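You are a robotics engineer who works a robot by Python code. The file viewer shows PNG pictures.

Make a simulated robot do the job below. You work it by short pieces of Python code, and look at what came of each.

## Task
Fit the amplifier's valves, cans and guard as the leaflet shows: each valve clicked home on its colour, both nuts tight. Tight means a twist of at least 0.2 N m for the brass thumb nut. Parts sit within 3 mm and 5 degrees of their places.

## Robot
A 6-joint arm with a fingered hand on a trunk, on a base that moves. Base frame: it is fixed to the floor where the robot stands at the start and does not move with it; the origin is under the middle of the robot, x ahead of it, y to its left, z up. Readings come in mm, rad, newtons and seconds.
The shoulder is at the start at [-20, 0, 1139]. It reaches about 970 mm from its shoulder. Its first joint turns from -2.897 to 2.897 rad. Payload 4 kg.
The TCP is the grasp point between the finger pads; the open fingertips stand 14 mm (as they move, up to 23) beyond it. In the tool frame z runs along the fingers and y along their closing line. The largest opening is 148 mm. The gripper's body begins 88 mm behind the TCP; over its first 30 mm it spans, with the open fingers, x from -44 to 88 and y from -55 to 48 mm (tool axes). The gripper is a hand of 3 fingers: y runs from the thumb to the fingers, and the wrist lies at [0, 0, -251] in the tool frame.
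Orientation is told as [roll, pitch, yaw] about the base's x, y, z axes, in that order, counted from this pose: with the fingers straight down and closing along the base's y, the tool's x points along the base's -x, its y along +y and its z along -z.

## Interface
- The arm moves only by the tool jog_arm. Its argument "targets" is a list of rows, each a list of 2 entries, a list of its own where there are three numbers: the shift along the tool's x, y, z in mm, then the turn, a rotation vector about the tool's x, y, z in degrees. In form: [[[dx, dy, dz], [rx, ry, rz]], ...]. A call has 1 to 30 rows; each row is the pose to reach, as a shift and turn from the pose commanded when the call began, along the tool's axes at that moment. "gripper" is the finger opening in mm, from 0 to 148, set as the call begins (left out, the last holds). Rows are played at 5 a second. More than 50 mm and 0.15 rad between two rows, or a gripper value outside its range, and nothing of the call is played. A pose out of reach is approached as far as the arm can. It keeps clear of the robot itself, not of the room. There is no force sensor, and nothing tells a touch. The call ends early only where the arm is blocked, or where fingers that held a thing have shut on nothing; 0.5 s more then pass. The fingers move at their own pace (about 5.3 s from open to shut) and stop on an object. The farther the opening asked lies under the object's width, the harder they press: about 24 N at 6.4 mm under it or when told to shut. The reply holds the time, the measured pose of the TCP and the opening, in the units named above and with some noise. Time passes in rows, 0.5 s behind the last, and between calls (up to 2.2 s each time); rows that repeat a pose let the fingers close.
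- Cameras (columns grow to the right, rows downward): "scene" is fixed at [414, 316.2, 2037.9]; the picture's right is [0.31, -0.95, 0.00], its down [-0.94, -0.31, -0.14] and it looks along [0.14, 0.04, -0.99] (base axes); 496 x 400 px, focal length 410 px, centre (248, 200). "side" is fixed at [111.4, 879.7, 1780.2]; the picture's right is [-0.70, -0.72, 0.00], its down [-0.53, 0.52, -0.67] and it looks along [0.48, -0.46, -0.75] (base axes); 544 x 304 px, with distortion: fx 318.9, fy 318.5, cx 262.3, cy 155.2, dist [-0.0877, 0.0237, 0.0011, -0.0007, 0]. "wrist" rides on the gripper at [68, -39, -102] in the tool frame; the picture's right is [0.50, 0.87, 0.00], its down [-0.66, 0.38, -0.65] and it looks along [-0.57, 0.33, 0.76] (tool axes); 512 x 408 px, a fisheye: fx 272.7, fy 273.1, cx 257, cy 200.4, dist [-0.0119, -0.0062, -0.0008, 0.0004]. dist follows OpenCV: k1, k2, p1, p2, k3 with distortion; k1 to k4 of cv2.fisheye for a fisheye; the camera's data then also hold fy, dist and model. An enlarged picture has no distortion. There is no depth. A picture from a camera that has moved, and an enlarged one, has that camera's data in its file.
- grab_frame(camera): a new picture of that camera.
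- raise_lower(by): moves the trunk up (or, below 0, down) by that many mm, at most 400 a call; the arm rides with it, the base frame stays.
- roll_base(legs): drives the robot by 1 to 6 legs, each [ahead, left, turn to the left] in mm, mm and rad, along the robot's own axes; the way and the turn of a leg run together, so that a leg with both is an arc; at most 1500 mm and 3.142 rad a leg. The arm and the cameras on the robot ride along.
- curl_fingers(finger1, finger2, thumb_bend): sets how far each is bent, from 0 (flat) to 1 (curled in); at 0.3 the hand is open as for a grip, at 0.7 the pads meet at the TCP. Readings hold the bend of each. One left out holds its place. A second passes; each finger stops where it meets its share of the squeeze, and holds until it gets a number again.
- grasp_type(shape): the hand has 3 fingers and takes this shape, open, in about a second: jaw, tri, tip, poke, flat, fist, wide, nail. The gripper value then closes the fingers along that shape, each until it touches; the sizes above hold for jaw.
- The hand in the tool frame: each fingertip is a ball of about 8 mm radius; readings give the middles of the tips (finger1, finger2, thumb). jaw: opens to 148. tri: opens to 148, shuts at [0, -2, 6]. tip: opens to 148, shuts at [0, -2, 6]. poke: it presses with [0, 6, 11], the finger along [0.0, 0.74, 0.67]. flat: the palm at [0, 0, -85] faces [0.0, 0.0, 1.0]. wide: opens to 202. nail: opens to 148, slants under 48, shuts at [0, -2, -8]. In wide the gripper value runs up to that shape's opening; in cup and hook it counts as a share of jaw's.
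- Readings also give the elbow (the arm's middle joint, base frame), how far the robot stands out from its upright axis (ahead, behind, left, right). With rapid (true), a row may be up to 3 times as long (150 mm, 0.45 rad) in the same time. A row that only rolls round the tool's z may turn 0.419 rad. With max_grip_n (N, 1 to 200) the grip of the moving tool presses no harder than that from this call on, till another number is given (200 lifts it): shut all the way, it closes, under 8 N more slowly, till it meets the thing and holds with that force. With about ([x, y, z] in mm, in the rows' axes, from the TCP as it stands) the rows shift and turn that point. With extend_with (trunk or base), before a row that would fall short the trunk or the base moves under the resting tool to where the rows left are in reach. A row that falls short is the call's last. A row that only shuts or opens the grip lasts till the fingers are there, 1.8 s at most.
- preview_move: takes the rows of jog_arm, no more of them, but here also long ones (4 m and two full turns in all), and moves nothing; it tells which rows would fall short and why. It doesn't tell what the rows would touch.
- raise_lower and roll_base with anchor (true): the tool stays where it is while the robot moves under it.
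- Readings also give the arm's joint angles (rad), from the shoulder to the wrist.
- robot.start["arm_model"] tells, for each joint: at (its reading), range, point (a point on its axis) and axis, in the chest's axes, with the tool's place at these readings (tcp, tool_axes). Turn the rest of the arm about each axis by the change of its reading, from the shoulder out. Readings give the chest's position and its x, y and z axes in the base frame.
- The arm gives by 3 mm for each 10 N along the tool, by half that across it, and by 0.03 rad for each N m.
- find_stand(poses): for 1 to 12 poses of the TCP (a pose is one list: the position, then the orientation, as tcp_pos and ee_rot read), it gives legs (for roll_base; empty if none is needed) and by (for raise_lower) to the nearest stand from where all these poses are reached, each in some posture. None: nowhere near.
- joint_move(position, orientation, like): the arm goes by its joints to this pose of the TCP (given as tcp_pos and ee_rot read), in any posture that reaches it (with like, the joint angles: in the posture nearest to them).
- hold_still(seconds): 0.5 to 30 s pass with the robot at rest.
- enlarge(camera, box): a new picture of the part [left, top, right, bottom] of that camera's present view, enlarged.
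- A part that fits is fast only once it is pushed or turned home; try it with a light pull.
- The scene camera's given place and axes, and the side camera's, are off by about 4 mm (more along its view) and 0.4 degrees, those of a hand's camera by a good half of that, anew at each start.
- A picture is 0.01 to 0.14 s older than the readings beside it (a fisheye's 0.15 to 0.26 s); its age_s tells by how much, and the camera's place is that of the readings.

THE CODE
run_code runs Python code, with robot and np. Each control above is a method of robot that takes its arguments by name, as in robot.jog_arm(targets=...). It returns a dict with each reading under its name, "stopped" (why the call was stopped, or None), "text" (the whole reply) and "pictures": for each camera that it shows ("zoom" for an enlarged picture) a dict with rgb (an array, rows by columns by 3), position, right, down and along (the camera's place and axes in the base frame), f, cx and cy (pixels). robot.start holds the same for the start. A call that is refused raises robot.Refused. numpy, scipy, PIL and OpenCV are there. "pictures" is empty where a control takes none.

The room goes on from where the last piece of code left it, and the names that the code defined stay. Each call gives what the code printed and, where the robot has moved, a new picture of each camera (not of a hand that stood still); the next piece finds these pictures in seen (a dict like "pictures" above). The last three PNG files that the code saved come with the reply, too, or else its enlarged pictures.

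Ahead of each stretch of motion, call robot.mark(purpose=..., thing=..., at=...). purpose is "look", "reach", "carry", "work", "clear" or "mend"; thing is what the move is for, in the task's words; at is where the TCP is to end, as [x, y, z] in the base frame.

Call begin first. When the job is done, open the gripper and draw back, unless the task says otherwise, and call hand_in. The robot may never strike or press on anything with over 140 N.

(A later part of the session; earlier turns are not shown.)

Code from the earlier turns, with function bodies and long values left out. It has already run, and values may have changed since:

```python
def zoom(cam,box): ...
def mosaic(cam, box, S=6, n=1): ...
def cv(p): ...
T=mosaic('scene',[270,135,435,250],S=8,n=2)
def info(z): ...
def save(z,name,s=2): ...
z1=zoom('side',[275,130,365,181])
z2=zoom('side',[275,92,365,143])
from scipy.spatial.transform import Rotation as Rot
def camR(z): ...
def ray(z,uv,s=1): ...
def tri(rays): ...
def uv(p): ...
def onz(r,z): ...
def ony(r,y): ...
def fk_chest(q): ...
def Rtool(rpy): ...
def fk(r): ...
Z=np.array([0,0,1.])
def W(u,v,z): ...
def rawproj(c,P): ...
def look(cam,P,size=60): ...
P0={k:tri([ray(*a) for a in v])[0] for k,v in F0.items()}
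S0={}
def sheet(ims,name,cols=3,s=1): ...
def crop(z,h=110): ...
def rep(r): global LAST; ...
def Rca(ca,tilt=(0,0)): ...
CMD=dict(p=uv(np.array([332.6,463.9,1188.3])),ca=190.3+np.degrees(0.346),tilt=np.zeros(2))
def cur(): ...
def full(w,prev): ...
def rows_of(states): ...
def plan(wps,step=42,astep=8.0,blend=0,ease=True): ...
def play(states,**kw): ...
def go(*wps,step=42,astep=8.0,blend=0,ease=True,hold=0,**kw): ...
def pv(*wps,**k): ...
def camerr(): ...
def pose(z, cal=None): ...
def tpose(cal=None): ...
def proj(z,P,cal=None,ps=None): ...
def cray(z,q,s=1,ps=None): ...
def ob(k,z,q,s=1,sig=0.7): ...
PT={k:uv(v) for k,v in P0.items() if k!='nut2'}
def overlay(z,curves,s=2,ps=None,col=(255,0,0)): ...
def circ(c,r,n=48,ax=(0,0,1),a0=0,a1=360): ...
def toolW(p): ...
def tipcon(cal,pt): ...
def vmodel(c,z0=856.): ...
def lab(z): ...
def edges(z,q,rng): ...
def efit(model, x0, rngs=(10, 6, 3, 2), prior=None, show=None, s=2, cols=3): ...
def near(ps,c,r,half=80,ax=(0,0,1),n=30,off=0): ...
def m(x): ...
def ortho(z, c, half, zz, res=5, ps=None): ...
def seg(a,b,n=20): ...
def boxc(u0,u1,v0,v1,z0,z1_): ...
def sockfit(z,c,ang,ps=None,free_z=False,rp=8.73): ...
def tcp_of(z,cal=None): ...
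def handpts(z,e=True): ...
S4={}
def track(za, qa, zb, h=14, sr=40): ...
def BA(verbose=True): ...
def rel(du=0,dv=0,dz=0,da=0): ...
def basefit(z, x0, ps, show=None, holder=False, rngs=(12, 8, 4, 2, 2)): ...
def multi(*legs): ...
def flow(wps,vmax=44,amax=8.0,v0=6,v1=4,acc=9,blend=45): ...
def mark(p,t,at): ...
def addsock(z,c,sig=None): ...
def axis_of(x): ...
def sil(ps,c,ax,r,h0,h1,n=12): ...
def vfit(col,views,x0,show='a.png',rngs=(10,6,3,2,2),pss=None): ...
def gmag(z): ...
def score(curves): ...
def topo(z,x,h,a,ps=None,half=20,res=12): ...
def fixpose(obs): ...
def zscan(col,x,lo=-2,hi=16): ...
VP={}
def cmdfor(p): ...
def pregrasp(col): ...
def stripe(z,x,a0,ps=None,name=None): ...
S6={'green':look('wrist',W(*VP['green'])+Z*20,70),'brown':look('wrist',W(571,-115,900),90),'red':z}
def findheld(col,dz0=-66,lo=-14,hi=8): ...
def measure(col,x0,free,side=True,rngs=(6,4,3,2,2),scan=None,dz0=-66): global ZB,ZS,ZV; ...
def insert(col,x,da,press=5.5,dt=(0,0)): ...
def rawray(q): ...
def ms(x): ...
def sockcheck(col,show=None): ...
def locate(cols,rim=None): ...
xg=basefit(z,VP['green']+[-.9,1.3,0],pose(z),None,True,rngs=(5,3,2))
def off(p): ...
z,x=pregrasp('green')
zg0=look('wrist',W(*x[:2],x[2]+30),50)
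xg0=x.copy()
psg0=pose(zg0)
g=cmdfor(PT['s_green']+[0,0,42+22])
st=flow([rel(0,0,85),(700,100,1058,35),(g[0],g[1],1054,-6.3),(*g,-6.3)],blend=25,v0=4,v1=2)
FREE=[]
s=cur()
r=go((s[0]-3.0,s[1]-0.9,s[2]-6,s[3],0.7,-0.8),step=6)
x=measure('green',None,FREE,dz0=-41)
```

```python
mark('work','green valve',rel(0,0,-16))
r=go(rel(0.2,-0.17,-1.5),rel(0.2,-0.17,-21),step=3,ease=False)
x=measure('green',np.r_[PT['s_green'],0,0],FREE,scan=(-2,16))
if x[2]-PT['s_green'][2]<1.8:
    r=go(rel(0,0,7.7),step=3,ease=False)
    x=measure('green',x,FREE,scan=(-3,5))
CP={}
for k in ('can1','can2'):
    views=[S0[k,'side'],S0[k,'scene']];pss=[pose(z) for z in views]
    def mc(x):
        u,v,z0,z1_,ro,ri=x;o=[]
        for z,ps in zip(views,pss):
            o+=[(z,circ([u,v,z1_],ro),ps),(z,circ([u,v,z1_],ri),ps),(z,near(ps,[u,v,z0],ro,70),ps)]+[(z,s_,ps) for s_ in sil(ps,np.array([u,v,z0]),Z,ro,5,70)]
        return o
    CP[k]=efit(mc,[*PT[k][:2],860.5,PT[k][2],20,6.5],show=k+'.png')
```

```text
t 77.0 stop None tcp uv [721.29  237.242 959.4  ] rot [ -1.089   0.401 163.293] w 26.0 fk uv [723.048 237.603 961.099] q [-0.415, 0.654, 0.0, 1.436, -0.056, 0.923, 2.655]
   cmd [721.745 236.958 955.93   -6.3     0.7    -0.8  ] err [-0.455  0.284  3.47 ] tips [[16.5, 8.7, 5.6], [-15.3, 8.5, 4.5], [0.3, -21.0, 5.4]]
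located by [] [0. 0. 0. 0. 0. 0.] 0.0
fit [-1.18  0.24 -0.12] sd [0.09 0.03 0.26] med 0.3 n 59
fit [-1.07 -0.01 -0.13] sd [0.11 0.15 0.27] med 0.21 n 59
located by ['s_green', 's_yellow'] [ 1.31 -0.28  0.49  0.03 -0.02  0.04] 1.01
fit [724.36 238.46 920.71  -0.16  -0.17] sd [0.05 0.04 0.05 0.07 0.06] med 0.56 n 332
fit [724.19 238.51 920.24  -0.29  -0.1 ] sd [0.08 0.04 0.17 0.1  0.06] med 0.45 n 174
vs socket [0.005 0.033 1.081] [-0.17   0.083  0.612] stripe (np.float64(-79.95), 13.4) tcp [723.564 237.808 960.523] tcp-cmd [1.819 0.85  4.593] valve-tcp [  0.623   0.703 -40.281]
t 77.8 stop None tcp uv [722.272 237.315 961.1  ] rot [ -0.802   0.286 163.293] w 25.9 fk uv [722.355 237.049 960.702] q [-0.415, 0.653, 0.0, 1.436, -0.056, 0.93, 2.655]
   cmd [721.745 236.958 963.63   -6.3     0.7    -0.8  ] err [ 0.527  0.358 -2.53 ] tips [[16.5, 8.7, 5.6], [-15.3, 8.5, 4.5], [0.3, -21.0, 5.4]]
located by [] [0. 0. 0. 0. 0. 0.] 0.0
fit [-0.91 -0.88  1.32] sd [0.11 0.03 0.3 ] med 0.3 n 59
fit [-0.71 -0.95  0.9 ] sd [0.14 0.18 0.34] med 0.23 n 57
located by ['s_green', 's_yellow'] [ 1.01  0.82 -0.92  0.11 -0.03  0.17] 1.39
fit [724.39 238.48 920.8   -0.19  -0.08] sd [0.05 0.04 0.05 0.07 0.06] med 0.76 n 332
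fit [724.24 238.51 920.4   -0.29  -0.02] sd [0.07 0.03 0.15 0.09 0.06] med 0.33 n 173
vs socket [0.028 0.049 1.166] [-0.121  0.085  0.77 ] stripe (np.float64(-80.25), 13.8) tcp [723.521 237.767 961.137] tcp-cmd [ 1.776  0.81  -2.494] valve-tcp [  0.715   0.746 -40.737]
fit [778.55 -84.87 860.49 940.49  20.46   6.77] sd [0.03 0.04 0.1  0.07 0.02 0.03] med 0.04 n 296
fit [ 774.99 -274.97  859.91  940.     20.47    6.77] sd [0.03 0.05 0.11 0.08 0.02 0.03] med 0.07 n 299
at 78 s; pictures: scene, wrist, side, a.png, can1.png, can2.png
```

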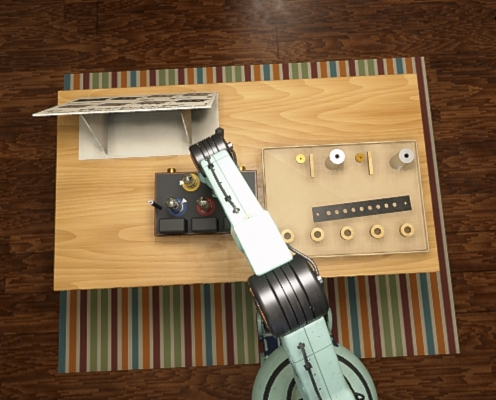

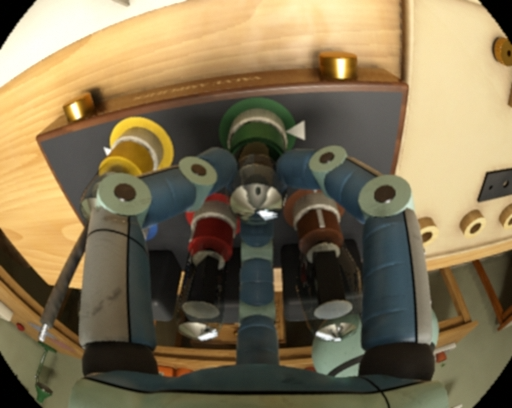

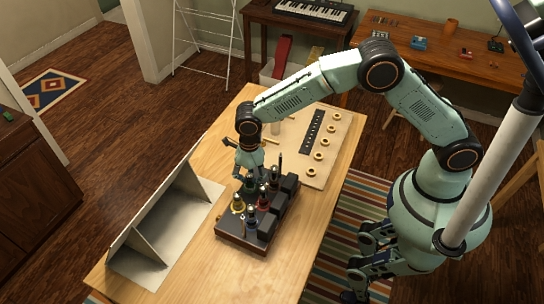

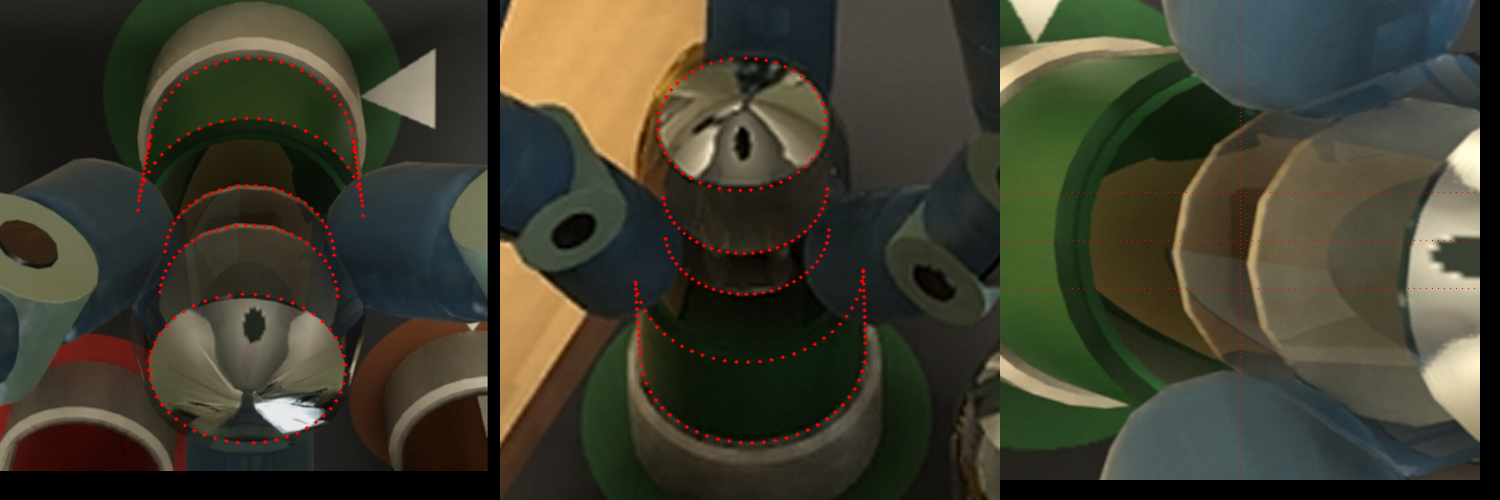

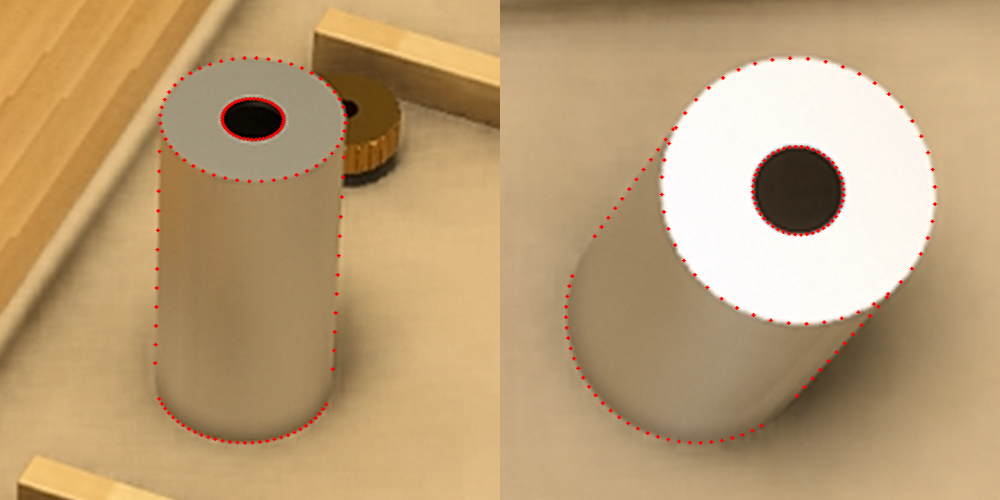

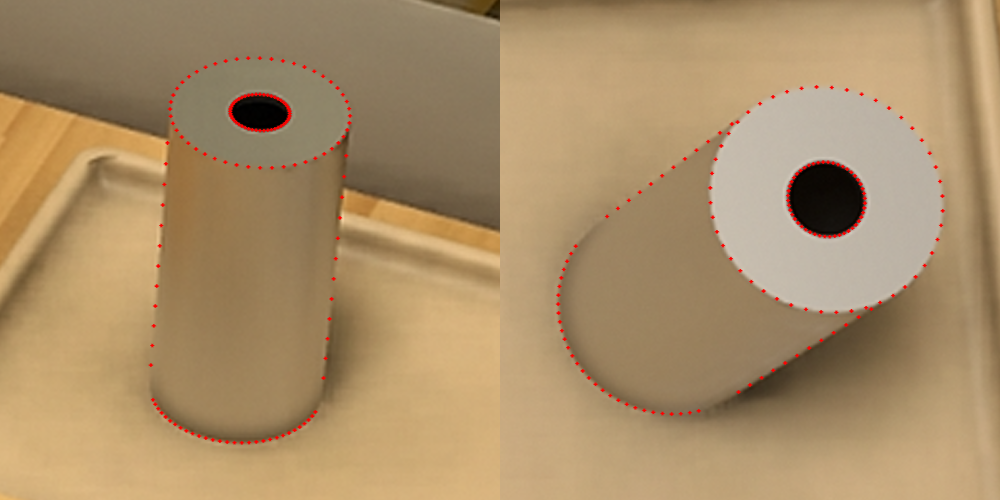

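```python
mark('clear','green valve',cur())
r=play([full(rel(0,0,-2.8),cur())]*2,gripper=60)
c=CP['can2'];g=np.array([c[0]-2,c[1]-0.2,c[2]+67]);mark('reach','can',g)
st=flow([(*rel(0,0,85),0,0),(745,60,1046,-3),(g[0],g[1],995,0),(*g,0)],blend=25,v1=2)
print(np.array(st)[:,:4].round(0));print(robot.preview_move(targets=rows_of(st))['text'])
r=play(st)
def cmodel(z,ps,x):
    ax=axis_of(x);b=x[:3];t=b+ax*80
    return [(z,circ(t,20.47,60,ax),ps),(z,circ(t,6.77,30,ax),ps),(z,near(ps,b,20.47,72,ax,40),ps)]+[(z,s_,ps) for s_ in sil(ps,b,ax,20.47,2,45,20)]
def canfit(x0,side=True,search=4,zs_=(0,)):
    zv=look('wrist',W(*x0[:3])+Z*50,95);ps=pose(zv)
    b=max((score(cmodel(zv,ps,x0+[a,b,dz,0,0])),a,b,dz) for a in np.arange(-search,search+.1,.8) for b in np.arange(-search,search+.1,.8) for dz in zs_)
    x1=efit(lambda x:cmodel(zv,ps,x),x0+[*b[1:],0,0],rngs=(8,5,3,2,2),show='a.png');x=x1
    if side:
        zs=look('side',W(*x0[:3])+Z*30,140);p2=pose(zs)
        x=efit(lambda x:cmodel(zv,ps,x)+cmodel(zs,p2,x),x1,rngs=(5,3,2,2),show='a.png')
    tp=tcp_of(zv)[0];print('can-tcp',x1[:3]-tp,'tcp-cmd',tp-CMD['p']);return x,x1
x,x1=canfit(np.r_[c[:3],0,0],False)
```

```text
t 78.7 stop None tcp uv [721.667 237.107 961.6  ] rot [ -0.802   0.286 163.408] w 54.4 fk uv [721.548 238.049 961.452] q [-0.417, 0.653, 0.0, 1.436, -0.056, 0.929, 2.656]
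   cmd [721.745 236.958 960.83   -6.3     0.7    -0.8  ] err [-0.078  0.15   0.77 ] tips [[29.1, 16.3, 5.1], [-28.0, 16.2, 5.7], [0.4, -36.0, 4.9]]
[[ 722.  237.  967.   -6.]
 [ 722.  237.  981.   -6.]
 [ 722.  237. 1004.   -6.]
 [ 722.  235. 1033.   -6.]
 [ 726.  207. 1046.   -6.]
 [ 731.  165. 1046.   -5.]
 [ 737.  124. 1046.   -4.]
 [ 742.   82. 1046.   -3.]
 [ 747.   40. 1043.   -3.]
 [ 750.   -1. 1037.   -2.]
 [ 754.  -43. 1030.   -2.]
 [ 757.  -85. 1024.   -2.]
 [ 761. -126. 1018.   -1.]
 [ 764. -168. 1011.   -1.]
 [ 767. -209. 1005.   -1.]
 [ 771. -251.  999.   -0.]
 [ 773. -273.  982.   -0.]
 [ 773. -275.  956.    0.]
 [ 773. -275.  936.    0.]
 [ 773. -275.  929.    0.]
 [ 773. -275.  927.    0.]]
every row is in reach
fingertips at the last pose, as now bent (base frame): [[847.0, -20.0, 922.0], [791.0, -9.0, 921.0], [828.0, 37.0, 922.0]]
t 83.2 stop None tcp uv [ 775.115 -274.557  926.9  ] rot [ -0.286  -0.057 169.939] w 61.1 fk uv [ 775.81  -274.711  927.801] q [0.443, 0.89, 0.0, 1.073, 0.063, 1.073, 1.625]
   cmd [ 772.994 -275.172  926.912    0.       0.       0.   ] err [ 2.121  0.614 -0.012] tips [[33.2, 18.7, 5.1], [-33.0, 18.7, 5.6], [0.9, -38.2, 5.9]]
fit [ 773.77 -275.06  858.79   -0.14    0.1 ] sd [0.09 0.05 0.1  0.07 0.05] med 0.19 n 163
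can-tcp [ -2.031  -0.437 -68.961] tcp-cmd [2.811 0.547 0.844]
at 83 s; pictures: scene, wrist, side, a.png
```

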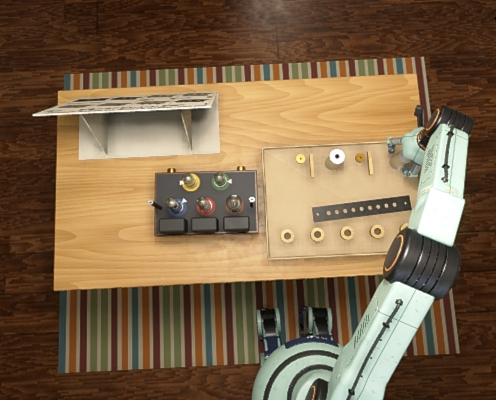

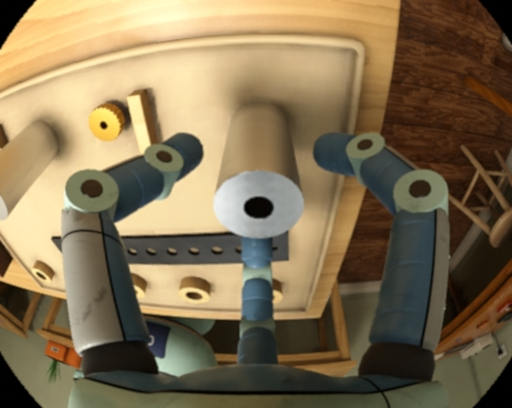

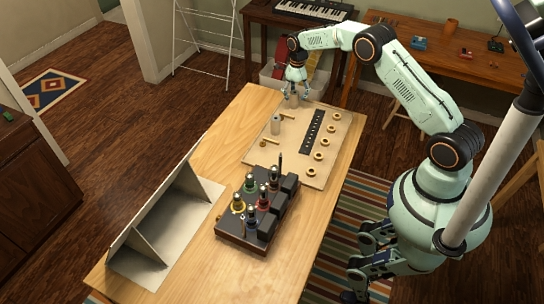

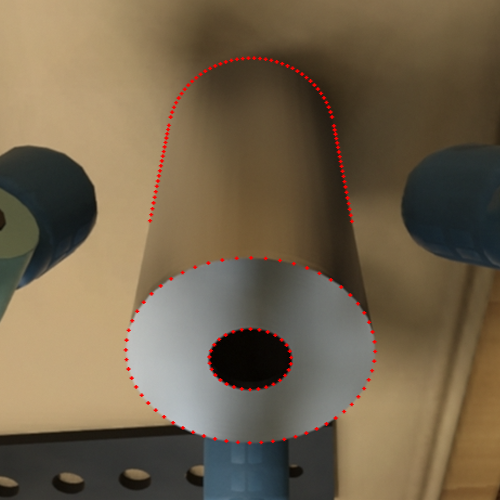

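```python
S7={'nut2':look('wrist',W(*uv(P0['nut2']))+W(3,8,3),55)};S7['ps']=pose(S7['nut2'])
r=play([full(rel(-0.8,-0.4,0),cur())]*5,gripper=0,max_grip_n=14)
assert 34<r['width']<43 and not r['stopped']
g=PT['s_yellow']+[-0.3,-0.7,60+8+68];mark('carry','can',g-[0,0,83])
st=flow([rel(0,0,75),(755,-100,1058,0),(728,120,1075,0),(g[0],g[1],1075,0),(*g,0)],blend=25,v0=5,v1=2)
print(np.array(st)[:,:4].round(0));print(robot.preview_move(targets=rows_of(st))['text'])
r=play(st)
def canmeas(col,dz=np.arange(-72,-63,1.)):
    locate([]);z=look('wrist',toolW([0,0,20]),80);tp=tcp_of(z)[0]
    x,x1=canfit(np.r_[tp,0,0],True,3.2,dz);c=PT['s_'+col]+[0,0,-15.5]
    print('vs seat',x[:3]-c,x1[:3]-c);return x
RIM=['yellow','green'];x=canmeas('yellow');save(S7['nut2'],'b.png',1)
```

```text
t 85.5 stop None tcp uv [ 774.26  -276.057  927.1  ] rot [ -0.286  -0.057 169.939] w 38.4 fk uv [ 774.62  -274.196  927.52 ] q [0.443, 0.887, 0.0, 1.08, 0.063, 1.07, 1.623]
   cmd [ 772.194 -275.572  926.912    0.       0.       0.   ] err [ 2.066 -0.485  0.188] tips [[23.0, 13.5, 4.2], [-21.7, 13.5, 4.8], [0.1, -25.3, 5.0]]
[[ 772. -276.  932.    0.]
 [ 772. -276.  945.    0.]
 [ 772. -276.  967.    0.]
 [ 772. -271.  994.    0.]
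 [ 769. -243. 1012.    0.]
 [ 765. -203. 1025.    0.]
 [ 761. -164. 1038.    0.]
 [ 757. -124. 1050.    0.]
 [ 753.  -84. 1059.    0.]
 [ 748.  -42. 1062.    0.]
 [ 743.   -1. 1066.    0.]
 [ 738.   41. 1069.    0.]
 [ 733.   82. 1072.    0.]
 [ 728.  123. 1075.    0.]
 [ 727.  165. 1075.    0.]
 [ 726.  207. 1075.    0.]
 [ 725.  249. 1075.    0.]
 [ 725.  285. 1075.    0.]
 [ 724.  312. 1074.    0.]
 [ 724.  322. 1065.    0.]
 [ 724.  322. 1058.    0.]
 [ 724.  322. 1056.    0.]]
every row is in reach
fingertips at the last pose, as now bent (base frame): [[593.0, 530.0, 1051.0], [549.0, 538.0, 1051.0], [577.0, 572.0, 1051.0]]
t 90.4 stop None tcp uv [ 725.448  322.426 1056.2  ] rot [ -0.286   0.057 169.939] w 38.9 fk uv [ 724.117  322.867 1056.969] q [-0.55, 0.684, 0.0, 1.096, -0.063, 1.258, 2.66]
   cmd [ 724.03   321.728 1055.662    0.       0.       0.   ] err [1.418 0.698 0.538] tips [[23.0, 13.5, 4.2], [-22.6, 12.5, 4.0], [0.1, -25.3, 5.0]]
located by [] [0. 0. 0. 0. 0. 0.] 0.0
fit [ 0.78 -0.19  0.93] sd [0.12 0.03 0.52] med 0.3 n 59
fit [ 0.6  -0.27  0.24] sd [0.14 0.14 0.52] med 0.32 n 61
located by ['s_yellow', 's_green'] [-0.56  0.14 -0.45  0.    0.01 -0.03] 0.43
fit [724.01 322.4  989.52   0.23   0.22] sd [0.43 0.13 0.23 0.26 0.12] med 0.21 n 127
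fit [724.55 322.27 989.82  -0.07   0.2 ] sd [0.09 0.1  0.06 0.07 0.08] med 0.29 n 263
can-tcp [ -1.082  -0.799 -67.1  ] tcp-cmd [1.063 1.466 0.962]
vs seat [ 0.224 -0.157 85.657] [-0.318 -0.033 85.363]
at 90 s; pictures: scene, wrist, side, a.png, b.png
```

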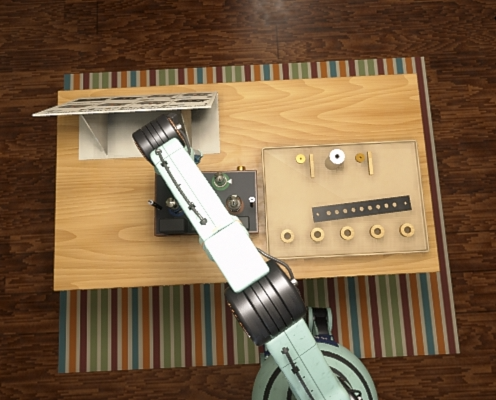

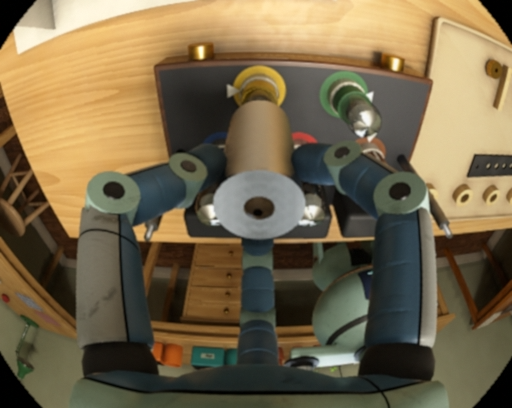

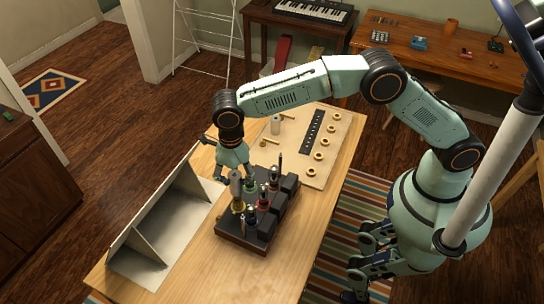

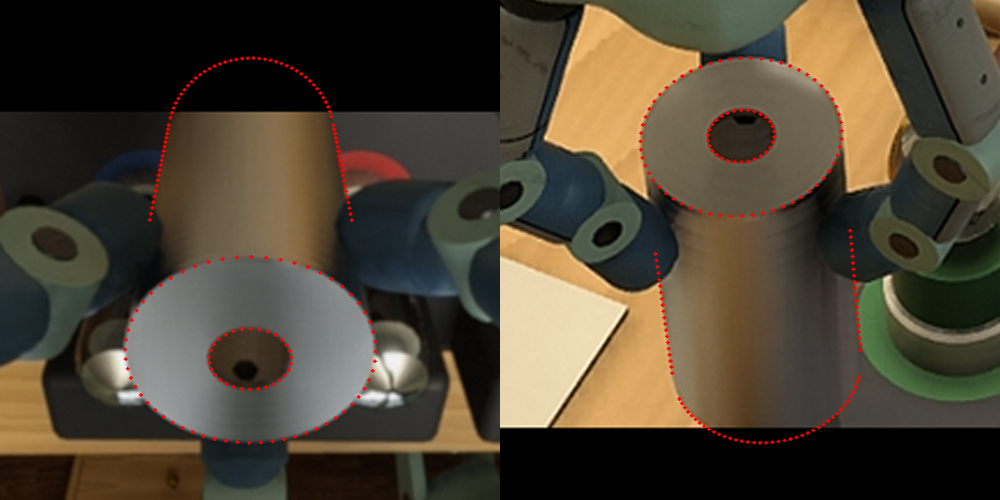

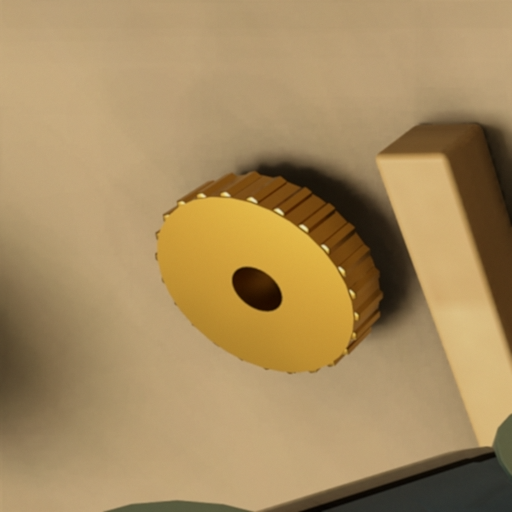

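```python
def canmeas(col,dz=np.arange(-5,5,1.)):
    locate([]);z=look('wrist',toolW([0,0,20]),80);tp=tcp_of(z)[0]
    x,x1=canfit(np.r_[tp-[0,0,67],0,0],True,3.2,dz);c=PT['s_'+col]+[0,0,-15.5]
    print('vs seat',x[:3]-c,x1[:3]-c);return x
r=play(flow([rel(-0.1,0.1,-63)],vmax=16,v0=6,v1=2))
x=canmeas('yellow')
```

```text
t 92.1 stop None tcp uv [725.468 321.888 993.8  ] rot [ -0.286  -0.057 169.939] w 38.9 fk uv [724.551 322.819 993.579] q [-0.543, 0.742, 0.0, 1.175, -0.065, 1.122, 2.663]
   cmd [723.93  321.828 992.662   0.      0.      0.   ] err [1.538 0.06  1.138] tips [[23.0, 13.5, 4.2], [-22.2, 13.4, 4.3], [0.1, -25.3, 5.0]]
located by [] [0. 0. 0. 0. 0. 0.] 0.0
fit [-0.68 -0.6  -0.08] sd [0.09 0.04 0.27] med 0.34 n 47
fit [-0.77 -0.51 -0.59] sd [0.13 0.16 0.4 ] med 0.2 n 60
located by ['s_yellow', 's_green'] [ 0.9   0.58  0.72 -0.02 -0.02 -0.06] 0.69
fit [724.97 321.99 928.5   -0.02   0.39] sd [0.07 0.06 0.11 0.06 0.05] med 0.22 n 163
fit [724.9  322.05 928.11  -0.19   0.43] sd [0.06 0.06 0.05 0.05 0.05] med 0.49 n 307
can-tcp [ -0.562  -1.134 -66.928] tcp-cmd [1.598 1.3   2.766]
vs seat [ 0.571 -0.378 23.952] [ 0.636 -0.434 24.338]
at 92 s; pictures: scene, wrist, side, a.png
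```

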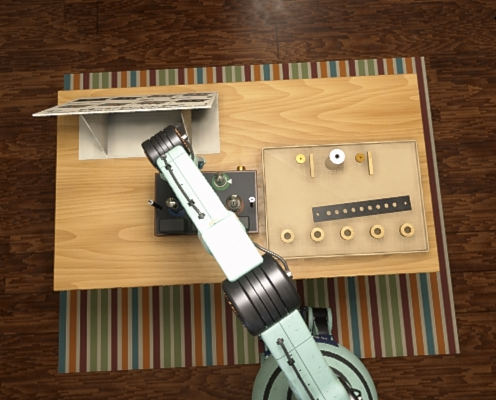

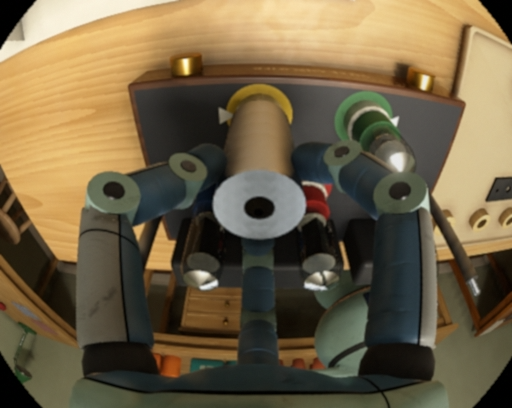

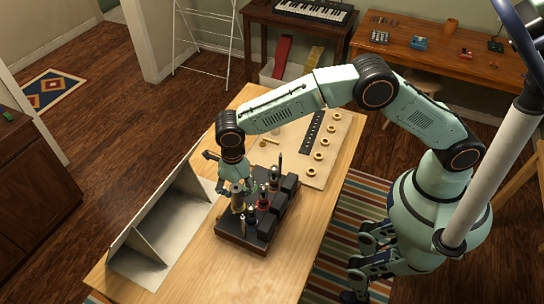

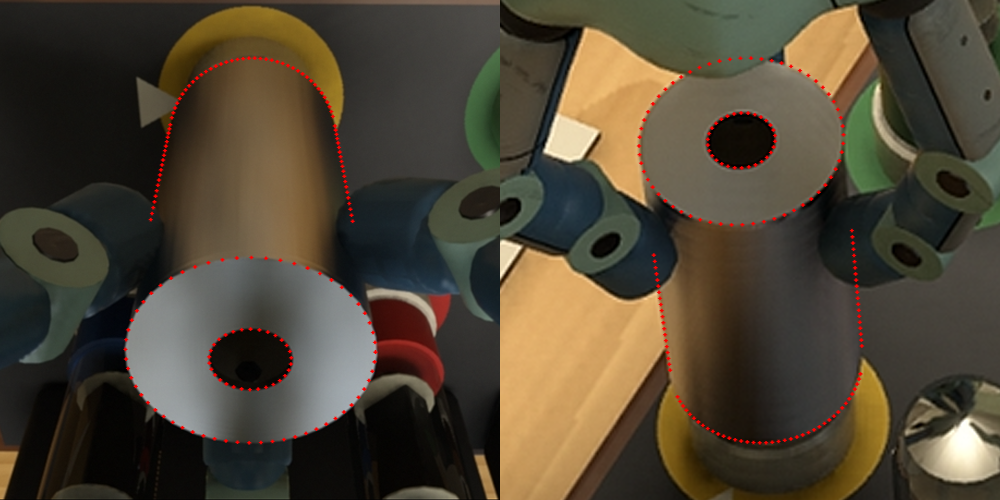

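```python
r=go(rel(-0.5,0.35,-4),rel(-0.5,0.35,-26.5),step=4,ease=False)
RIM=['green'];x=canmeas('yellow')
```

```text
t 94.0 stop None tcp uv [723.477 321.964 970.3  ] rot [ -0.458  -0.057 169.997] w 39.0 fk uv [723.738 322.596 970.888] q [-0.541, 0.764, 0.0, 1.203, -0.066, 1.068, 2.663]
   cmd [723.43  322.178 966.162   0.      0.      0.   ] err [ 0.047 -0.214  4.138] tips [[23.0, 13.5, 4.2], [-21.9, 12.1, 4.9], [0.1, -25.3, 5.0]]
located by [] [0. 0. 0. 0. 0. 0.] 0.0
fit [-0.31  0.41  0.13] sd [0.12 0.15 0.32] med 0.19 n 50
located by ['s_green'] [ 0.34 -0.31 -0.01 -0.01 -0.01  0.01] 0.26
fit [723.95 321.94 903.99   0.05   0.05] sd [0.07 0.05 0.11 0.06 0.05] med 0.2 n 164
fit [724.15 321.94 904.23   0.03   0.04] sd [0.05 0.05 0.04 0.04 0.04] med 0.39 n 312
can-tcp [ -0.527  -0.672 -66.254] tcp-cmd [1.049 0.434 4.084]
vs seat [-0.18  -0.489  0.072] [-0.378 -0.488 -0.17 ]
at 94 s; pictures: scene, wrist, side, a.png
```

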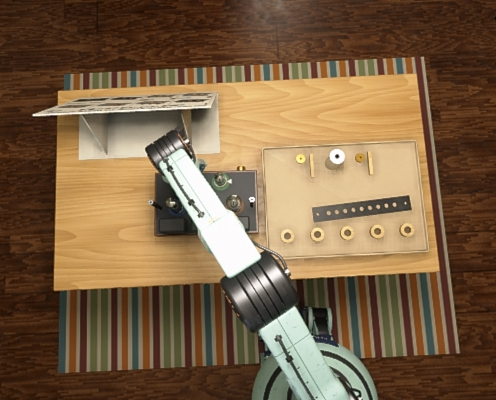

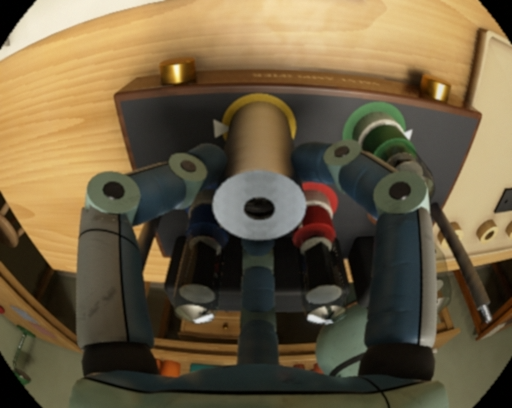

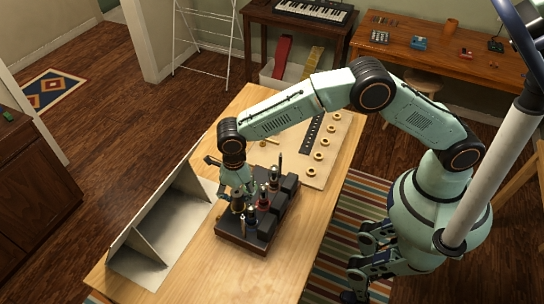

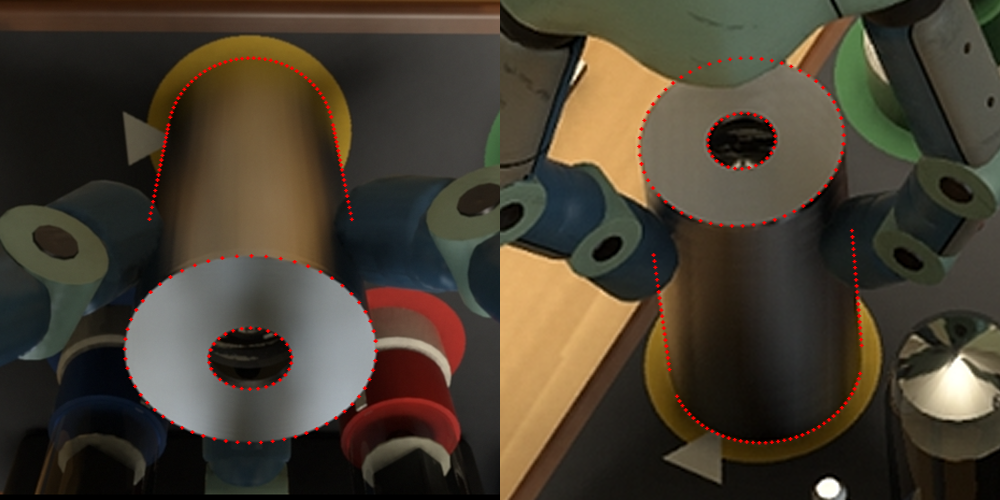

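```python
mark('clear','can',cur())
r=play([full(rel(0,0,2),cur())]*2,gripper=60)
c=CP['can1'];g=np.array([c[0]-2,c[1]-0.6,c[2]+66.5]);mark('reach','can',g)
st=flow([rel(0,0,78),(735,140,1046,0),(g[0],g[1],995,0),(*g,0)],blend=25,v1=2)
r=play(st)
x,x1=canfit(np.r_[c[:3],0,0],False)
S7['nut1']=look('wrist',W(*PT['nut1']),55);S7['nut2b']=look('wrist',W(*uv(P0['nut2']))+W(3,8,3),55);sheet([S7['nut1'],S7['nut2b']],'b.png',2)
```

```text
t 94.9 stop None tcp uv [723.545 322.152 969.2  ] rot [ -0.286   0.    169.939] w 59.9 fk uv [723.698 322.67  969.234] q [-0.541, 0.766, 0.0, 1.203, -0.066, 1.068, 2.665]
   cmd [723.43  322.178 968.162   0.      0.      0.   ] err [ 0.114 -0.026  1.038] tips [[32.0, 18.0, 5.0], [-32.3, 17.9, 6.0], [-0.7, -36.8, 5.8]]
t 98.8 stop None tcp uv [778.929 -83.245 926.4  ] rot [  0.      0.115 169.882] w 61.6 fk uv [777.524 -83.862 926.035] q [0.145, 0.735, 0.0, 1.374, 0.021, 0.916, 1.937]
   cmd [776.546 -85.473 926.993   0.      0.      0.   ] err [ 2.382  2.228 -0.593] tips [[32.7, 18.8, 5.7], [-32.9, 19.2, 5.9], [-0.7, -38.4, 6.1]]
fit [778.55 -85.33 859.28  -0.06   0.08] sd [0.08 0.05 0.1  0.06 0.05] med 0.19 n 161
can-tcp [ -0.501  -1.436 -68.19 ] tcp-cmd [2.507 1.583 0.481]
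at 99 s; pictures: scene, wrist, side, a.png, b.png
```

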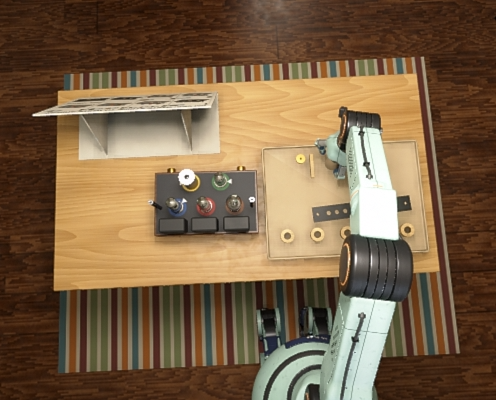

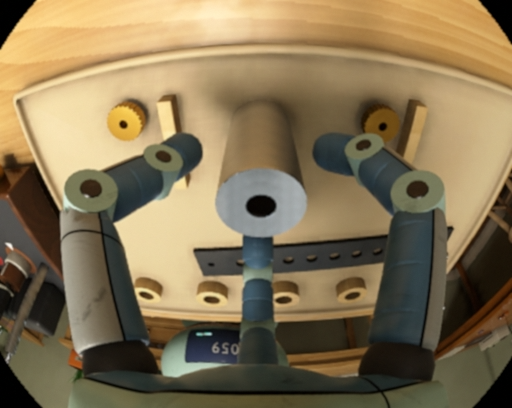

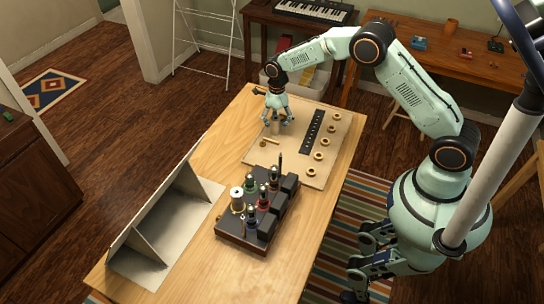

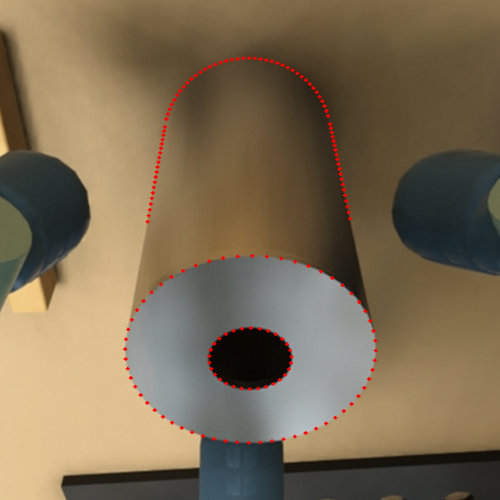

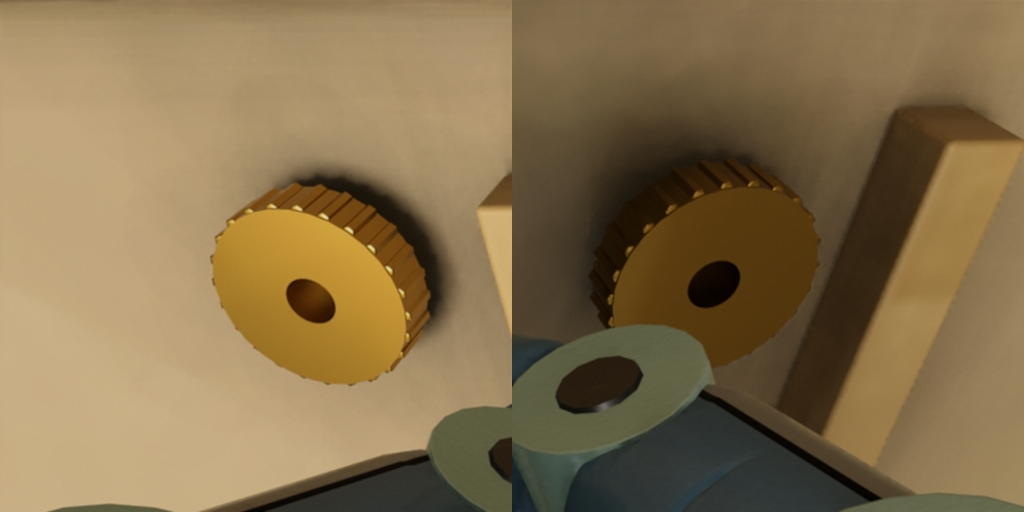

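```python
r=play([full(rel(0.5,-1.2,0),cur())]*5,gripper=0)
assert 34<r['width']<43 and not r['stopped']
g=PT['s_green']+[-1.0,-0.7,60+8+66];mark('carry','can',g-[0,0,83])
st=flow([rel(0,0,90),(740,100,1072,0),(g[0],g[1],1074,0),(*g,0)],blend=25,v0=5,v1=2)
r=play(st)
RIM=['green'];x=canmeas('green')
```

```text
t 100.3 stop None tcp uv [778.315 -85.256 927.2  ] rot [  0.      0.115 169.882] w 35.5 fk uv [777.715 -85.134 926.485] q [0.147, 0.735, 0.0, 1.372, 0.021, 0.918, 1.936]
   cmd [777.046 -86.673 926.993   0.      0.      0.   ] err [1.269 1.417 0.207] tips [[22.5, 11.6, 5.3], [-21.9, 13.2, 5.8], [1.1, -25.1, 5.8]]
t 103.8 stop None tcp uv [ 723.787  238.579 1053.9  ] rot [  0.      0.115 169.882] w 36.2 fk uv [ 724.378  238.948 1054.876] q [-0.426, 0.564, 0.0, 1.309, -0.054, 1.161, 2.541]
   cmd [ 723.357  237.728 1053.63     0.       0.       0.   ] err [0.429 0.851 0.27 ] tips [[21.7, 12.8, 5.7], [-21.9, 13.2, 5.8], [-0.3, -26.2, 6.2]]
located by [] [0. 0. 0. 0. 0. 0.] 0.0
fit [ 1.21 -1.37 -0.92] sd [0.14 0.03 0.57] med 0.31 n 59
located by ['s_green'] [-1.17  1.18  0.39  0.04  0.05 -0.01] 0.9
fit [724.07 239.98 988.48  -0.17   0.22] sd [0.07 0.05 0.11 0.06 0.05] med 0.19 n 161
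fit [724.21 239.87 989.04  -0.02   0.18] sd [0.06 0.06 0.05 0.05 0.06] med 0.54 n 322
can-tcp [ -1.147   0.038 -66.1  ] tcp-cmd [1.856 2.215 0.945]
vs seat [-0.151  1.444 84.905] [-0.291  1.554 84.345]
at 104 s; pictures: scene, wrist, side, a.png
```

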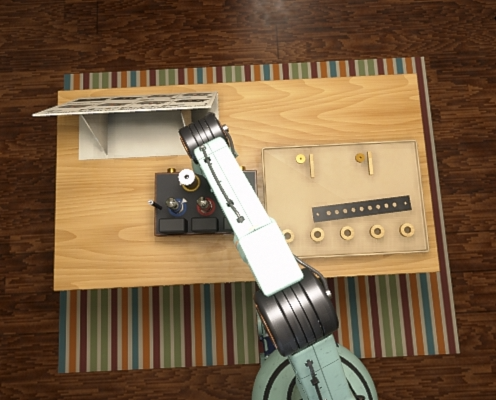

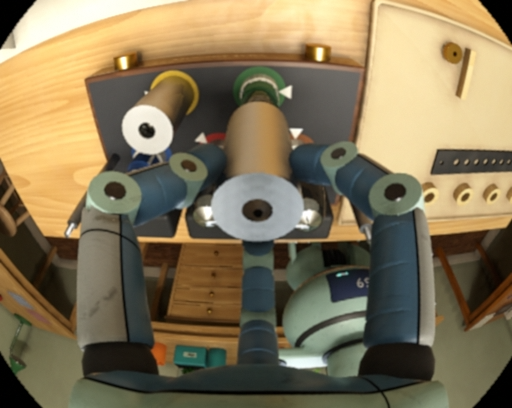

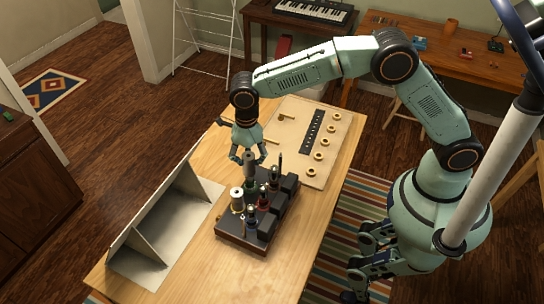

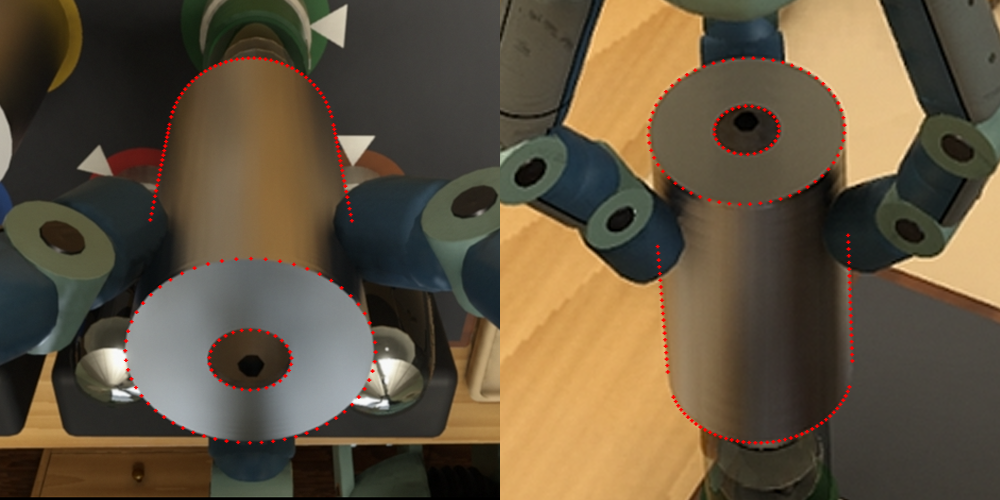

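```python
r=play(flow([rel(-0.1,-1.1,-10),rel(-0.2,-1.1,-62)],vmax=16,v0=6,v1=2))
x=canmeas('green')
```

```text
t 105.3 stop None tcp uv [723.42  234.886 992.3  ] rot [  0.      0.115 169.882] w 36.2 fk uv [723.944 236.181 991.616] q [-0.417, 0.627, 0.0, 1.388, -0.058, 1.019, 2.539]
   cmd [723.157 236.628 991.63    0.      0.      0.   ] err [ 0.263 -1.742  0.67 ] tips [[21.7, 12.8, 5.7], [-21.9, 13.2, 5.8], [-0.3, -26.2, 6.2]]
located by [] [0. 0. 0. 0. 0. 0.] 0.0
fit [-0.22 -0.17 -0.03] sd [0.08 0.04 0.25] med 0.29 n 53
located by ['s_green'] [ 0.15  0.15 -0.07  0.   -0.   -0.  ] 0.12
fit [723.41 236.85 926.9   -0.06   0.22] sd [0.08 0.05 0.1  0.06 0.05] med 0.2 n 163
fit [723.41 236.82 926.88  -0.1    0.21] sd [0.05 0.05 0.04 0.04 0.05] med 0.37 n 314
can-tcp [ -1.279   0.045 -66.077] tcp-cmd [1.534 0.178 1.35 ]
vs seat [-0.948 -1.611 22.75 ] [-0.945 -1.577 22.773]
at 105 s; pictures: scene, wrist, side, a.png
```

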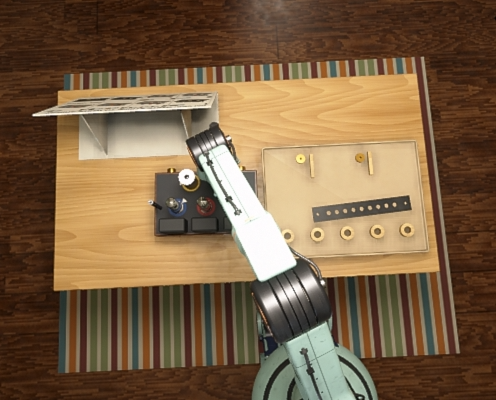

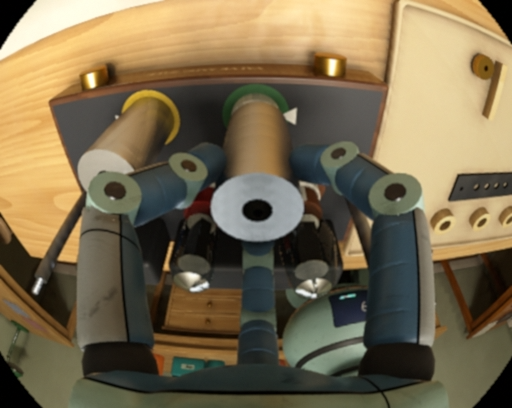

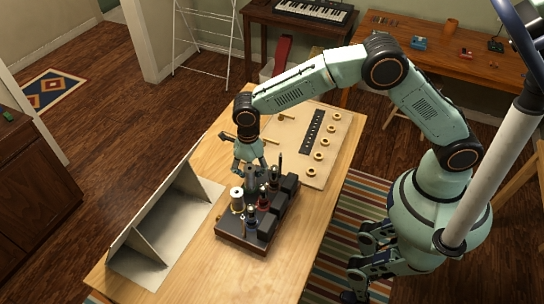

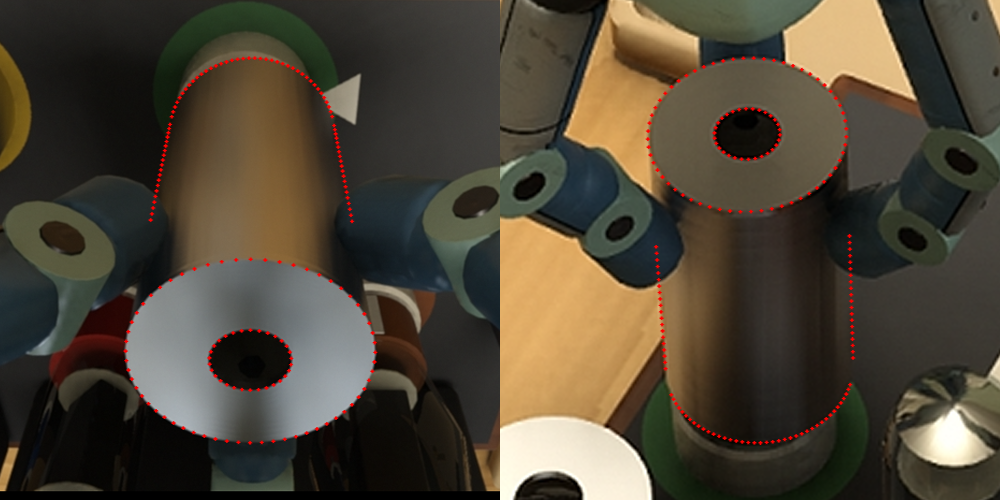

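```python
r=go(rel(0.85,1.3,-4),step=4)
x=canmeas('green')
```

```text
t 106.2 stop None tcp uv [725.407 237.468 988.4  ] rot [  0.      0.115 169.882] w 36.2 fk uv [724.453 237.937 988.054] q [-0.419, 0.635, 0.0, 1.384, -0.058, 1.016, 2.541]
   cmd [724.007 237.928 987.63    0.      0.      0.   ] err [ 1.399 -0.46   0.77 ] tips [[21.7, 12.8, 5.7], [-21.9, 13.2, 5.8], [-0.3, -26.2, 6.2]]
located by [] [0. 0. 0. 0. 0. 0.] 0.0
fit [ 0.67  0.62 -0.66] sd [0.12 0.04 0.41] med 0.28 n 42
located by ['s_green'] [-0.74 -0.57  0.35 -0.01  0.02  0.01] 0.57
fit [723.56 238.53 923.17  -0.02   0.18] sd [0.07 0.06 0.1  0.06 0.05] med 0.21 n 162
fit [724.41 238.6  923.55  -0.36   0.19] sd [0.06 0.08 0.04 0.06 0.06] med 0.51 n 317
can-tcp [ -1.308   0.088 -66.063] tcp-cmd [0.859 0.512 1.599]
vs seat [ 0.048  0.168 19.416] [-0.799  0.099 19.036]
at 106 s; pictures: scene, wrist, side, a.png
```

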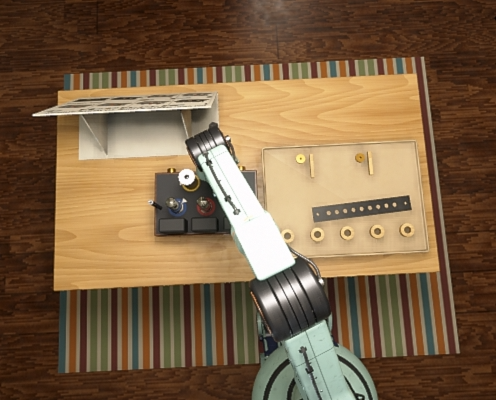

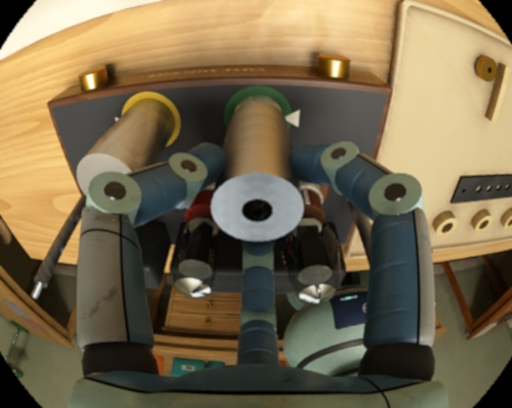

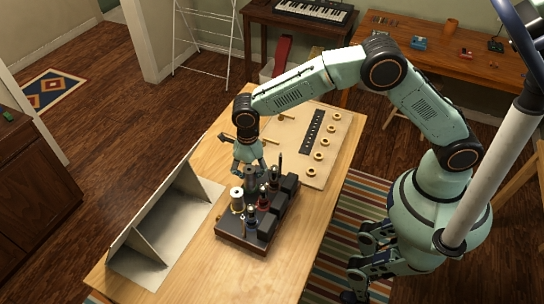

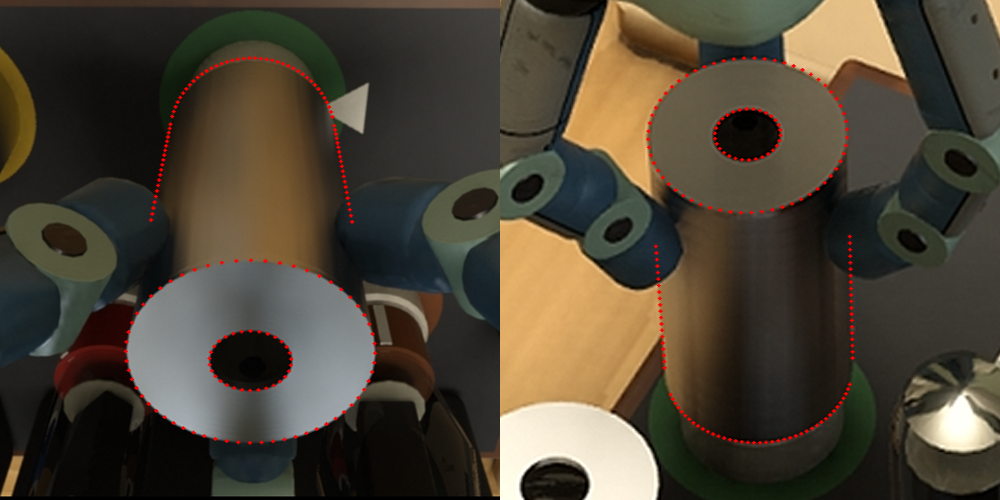

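```python
r=go(rel(0.1,-0.1,-21.7),step=4,ease=False)
RIM=['yellow'];x=canmeas('green')
# guard model
def gframe(x): return Rot.from_euler('zxy',np.radians([x[3],x[4],x[5]])).as_matrix()
def gcurves(z,ps,x,G,ends=(1,-1),holes=True):
    L,Wd,th,hp,rs,bp,rb=G;R=gframe(x);T_=lambda P:np.array(P)@R.T+x[:3];cam=(ps[0]-x[:3])@R;o=[]
    for sg in(1,-1):
        h=-th if sg*cam[0]>Wd/2 else 0;o.append(T_(seg([sg*Wd/2,-L/2+1,h],[sg*Wd/2,L/2-1,h],140)))
        h=-th if sg*cam[1]>L/2 else 0;o.append(T_(seg([-Wd/2+1,sg*L/2,h],[Wd/2-1,sg*L/2,h],24)))
    for yv,r_ in [(hp/2,rs),(-hp/2,rs)]+([(i*bp,rb) for i in range(-4,5)] if holes else []):
        o.append(T_(near((cam,),[0,yv,0],r_,60,n=12)));o.append(T_(near((cam,),[0,yv,-th],r_,40,n=8,off=180)))
    return [(z,P,ps) for P in o]
views=[T,z1,z2,S0['gc1','scene'],S0['gc4','scene'],S0['gc1','side'],S0['gc4','side'],S4['gend']];pss=[pose(z) for z in views]
cc=np.mean([PT['gc%d'%i] for i in(1,2,3,4)],0)
xg=efit(lambda x:sum([gcurves(z,ps,np.r_[x[:4],0,0],x[4:]) for z,ps in zip(views,pss)],[]),[*cc,5.55,284,44,3.5,256,3.3,24,6],rngs=(6,4,3,2))
GD=xg[4:];XG=np.r_[xg[:4],0,0]
sheet([overlay(z,[c[1] for c in gcurves(z,pose(z),XG,GD)],s)[:700,a:a+700] for z,s,a in((S4['gend'],1.4,0),(z1,3,300))],'b.png',2)
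```

```text
t 107.9 stop None tcp uv [724.707 237.293 970.   ] rot [ -0.115   0.115 169.882] w 36.9 fk uv [723.842 238.963 968.53 ] q [-0.419, 0.66, 0.0, 1.4, -0.059, 0.974, 2.545]
   cmd [724.107 237.828 965.93    0.      0.      0.   ] err [ 0.6   -0.534  4.07 ] tips [[22.6, 12.8, 4.7], [-22.2, 13.4, 4.0], [0.0, -25.0, 4.4]]
located by [] [0. 0. 0. 0. 0. 0.] 0.0
fit [-0.26  0.4   0.07] sd [0.1  0.1  0.25] med 0.21 n 31
located by ['s_yellow'] [ 0.15 -0.27 -0.23 -0.01 -0.01  0.  ] 0.21
fit [723.71 239.06 904.2    0.07   0.09] sd [0.07 0.05 0.1  0.06 0.05] med 0.2 n 159
fit [723.89 238.99 904.5    0.07   0.08] sd [0.05 0.06 0.05 0.05 0.05] med 0.49 n 317
can-tcp [ -1.37    0.078 -65.372] tcp-cmd [0.973 1.152 3.641]
vs seat [-0.469  0.562  0.365] [-0.647  0.63   0.07 ]
fit [ 641.25 -163.47  865.11    5.64  283.94   44.14    4.79  255.95    3.47   23.99    5.89] sd [0.01 0.02 0.05 0.01 0.05 0.02 0.08 0.06 0.03 0.01 0.02] med 0.46 n 2233
at 108 s; pictures: scene, wrist, side, a.png, b.png
```

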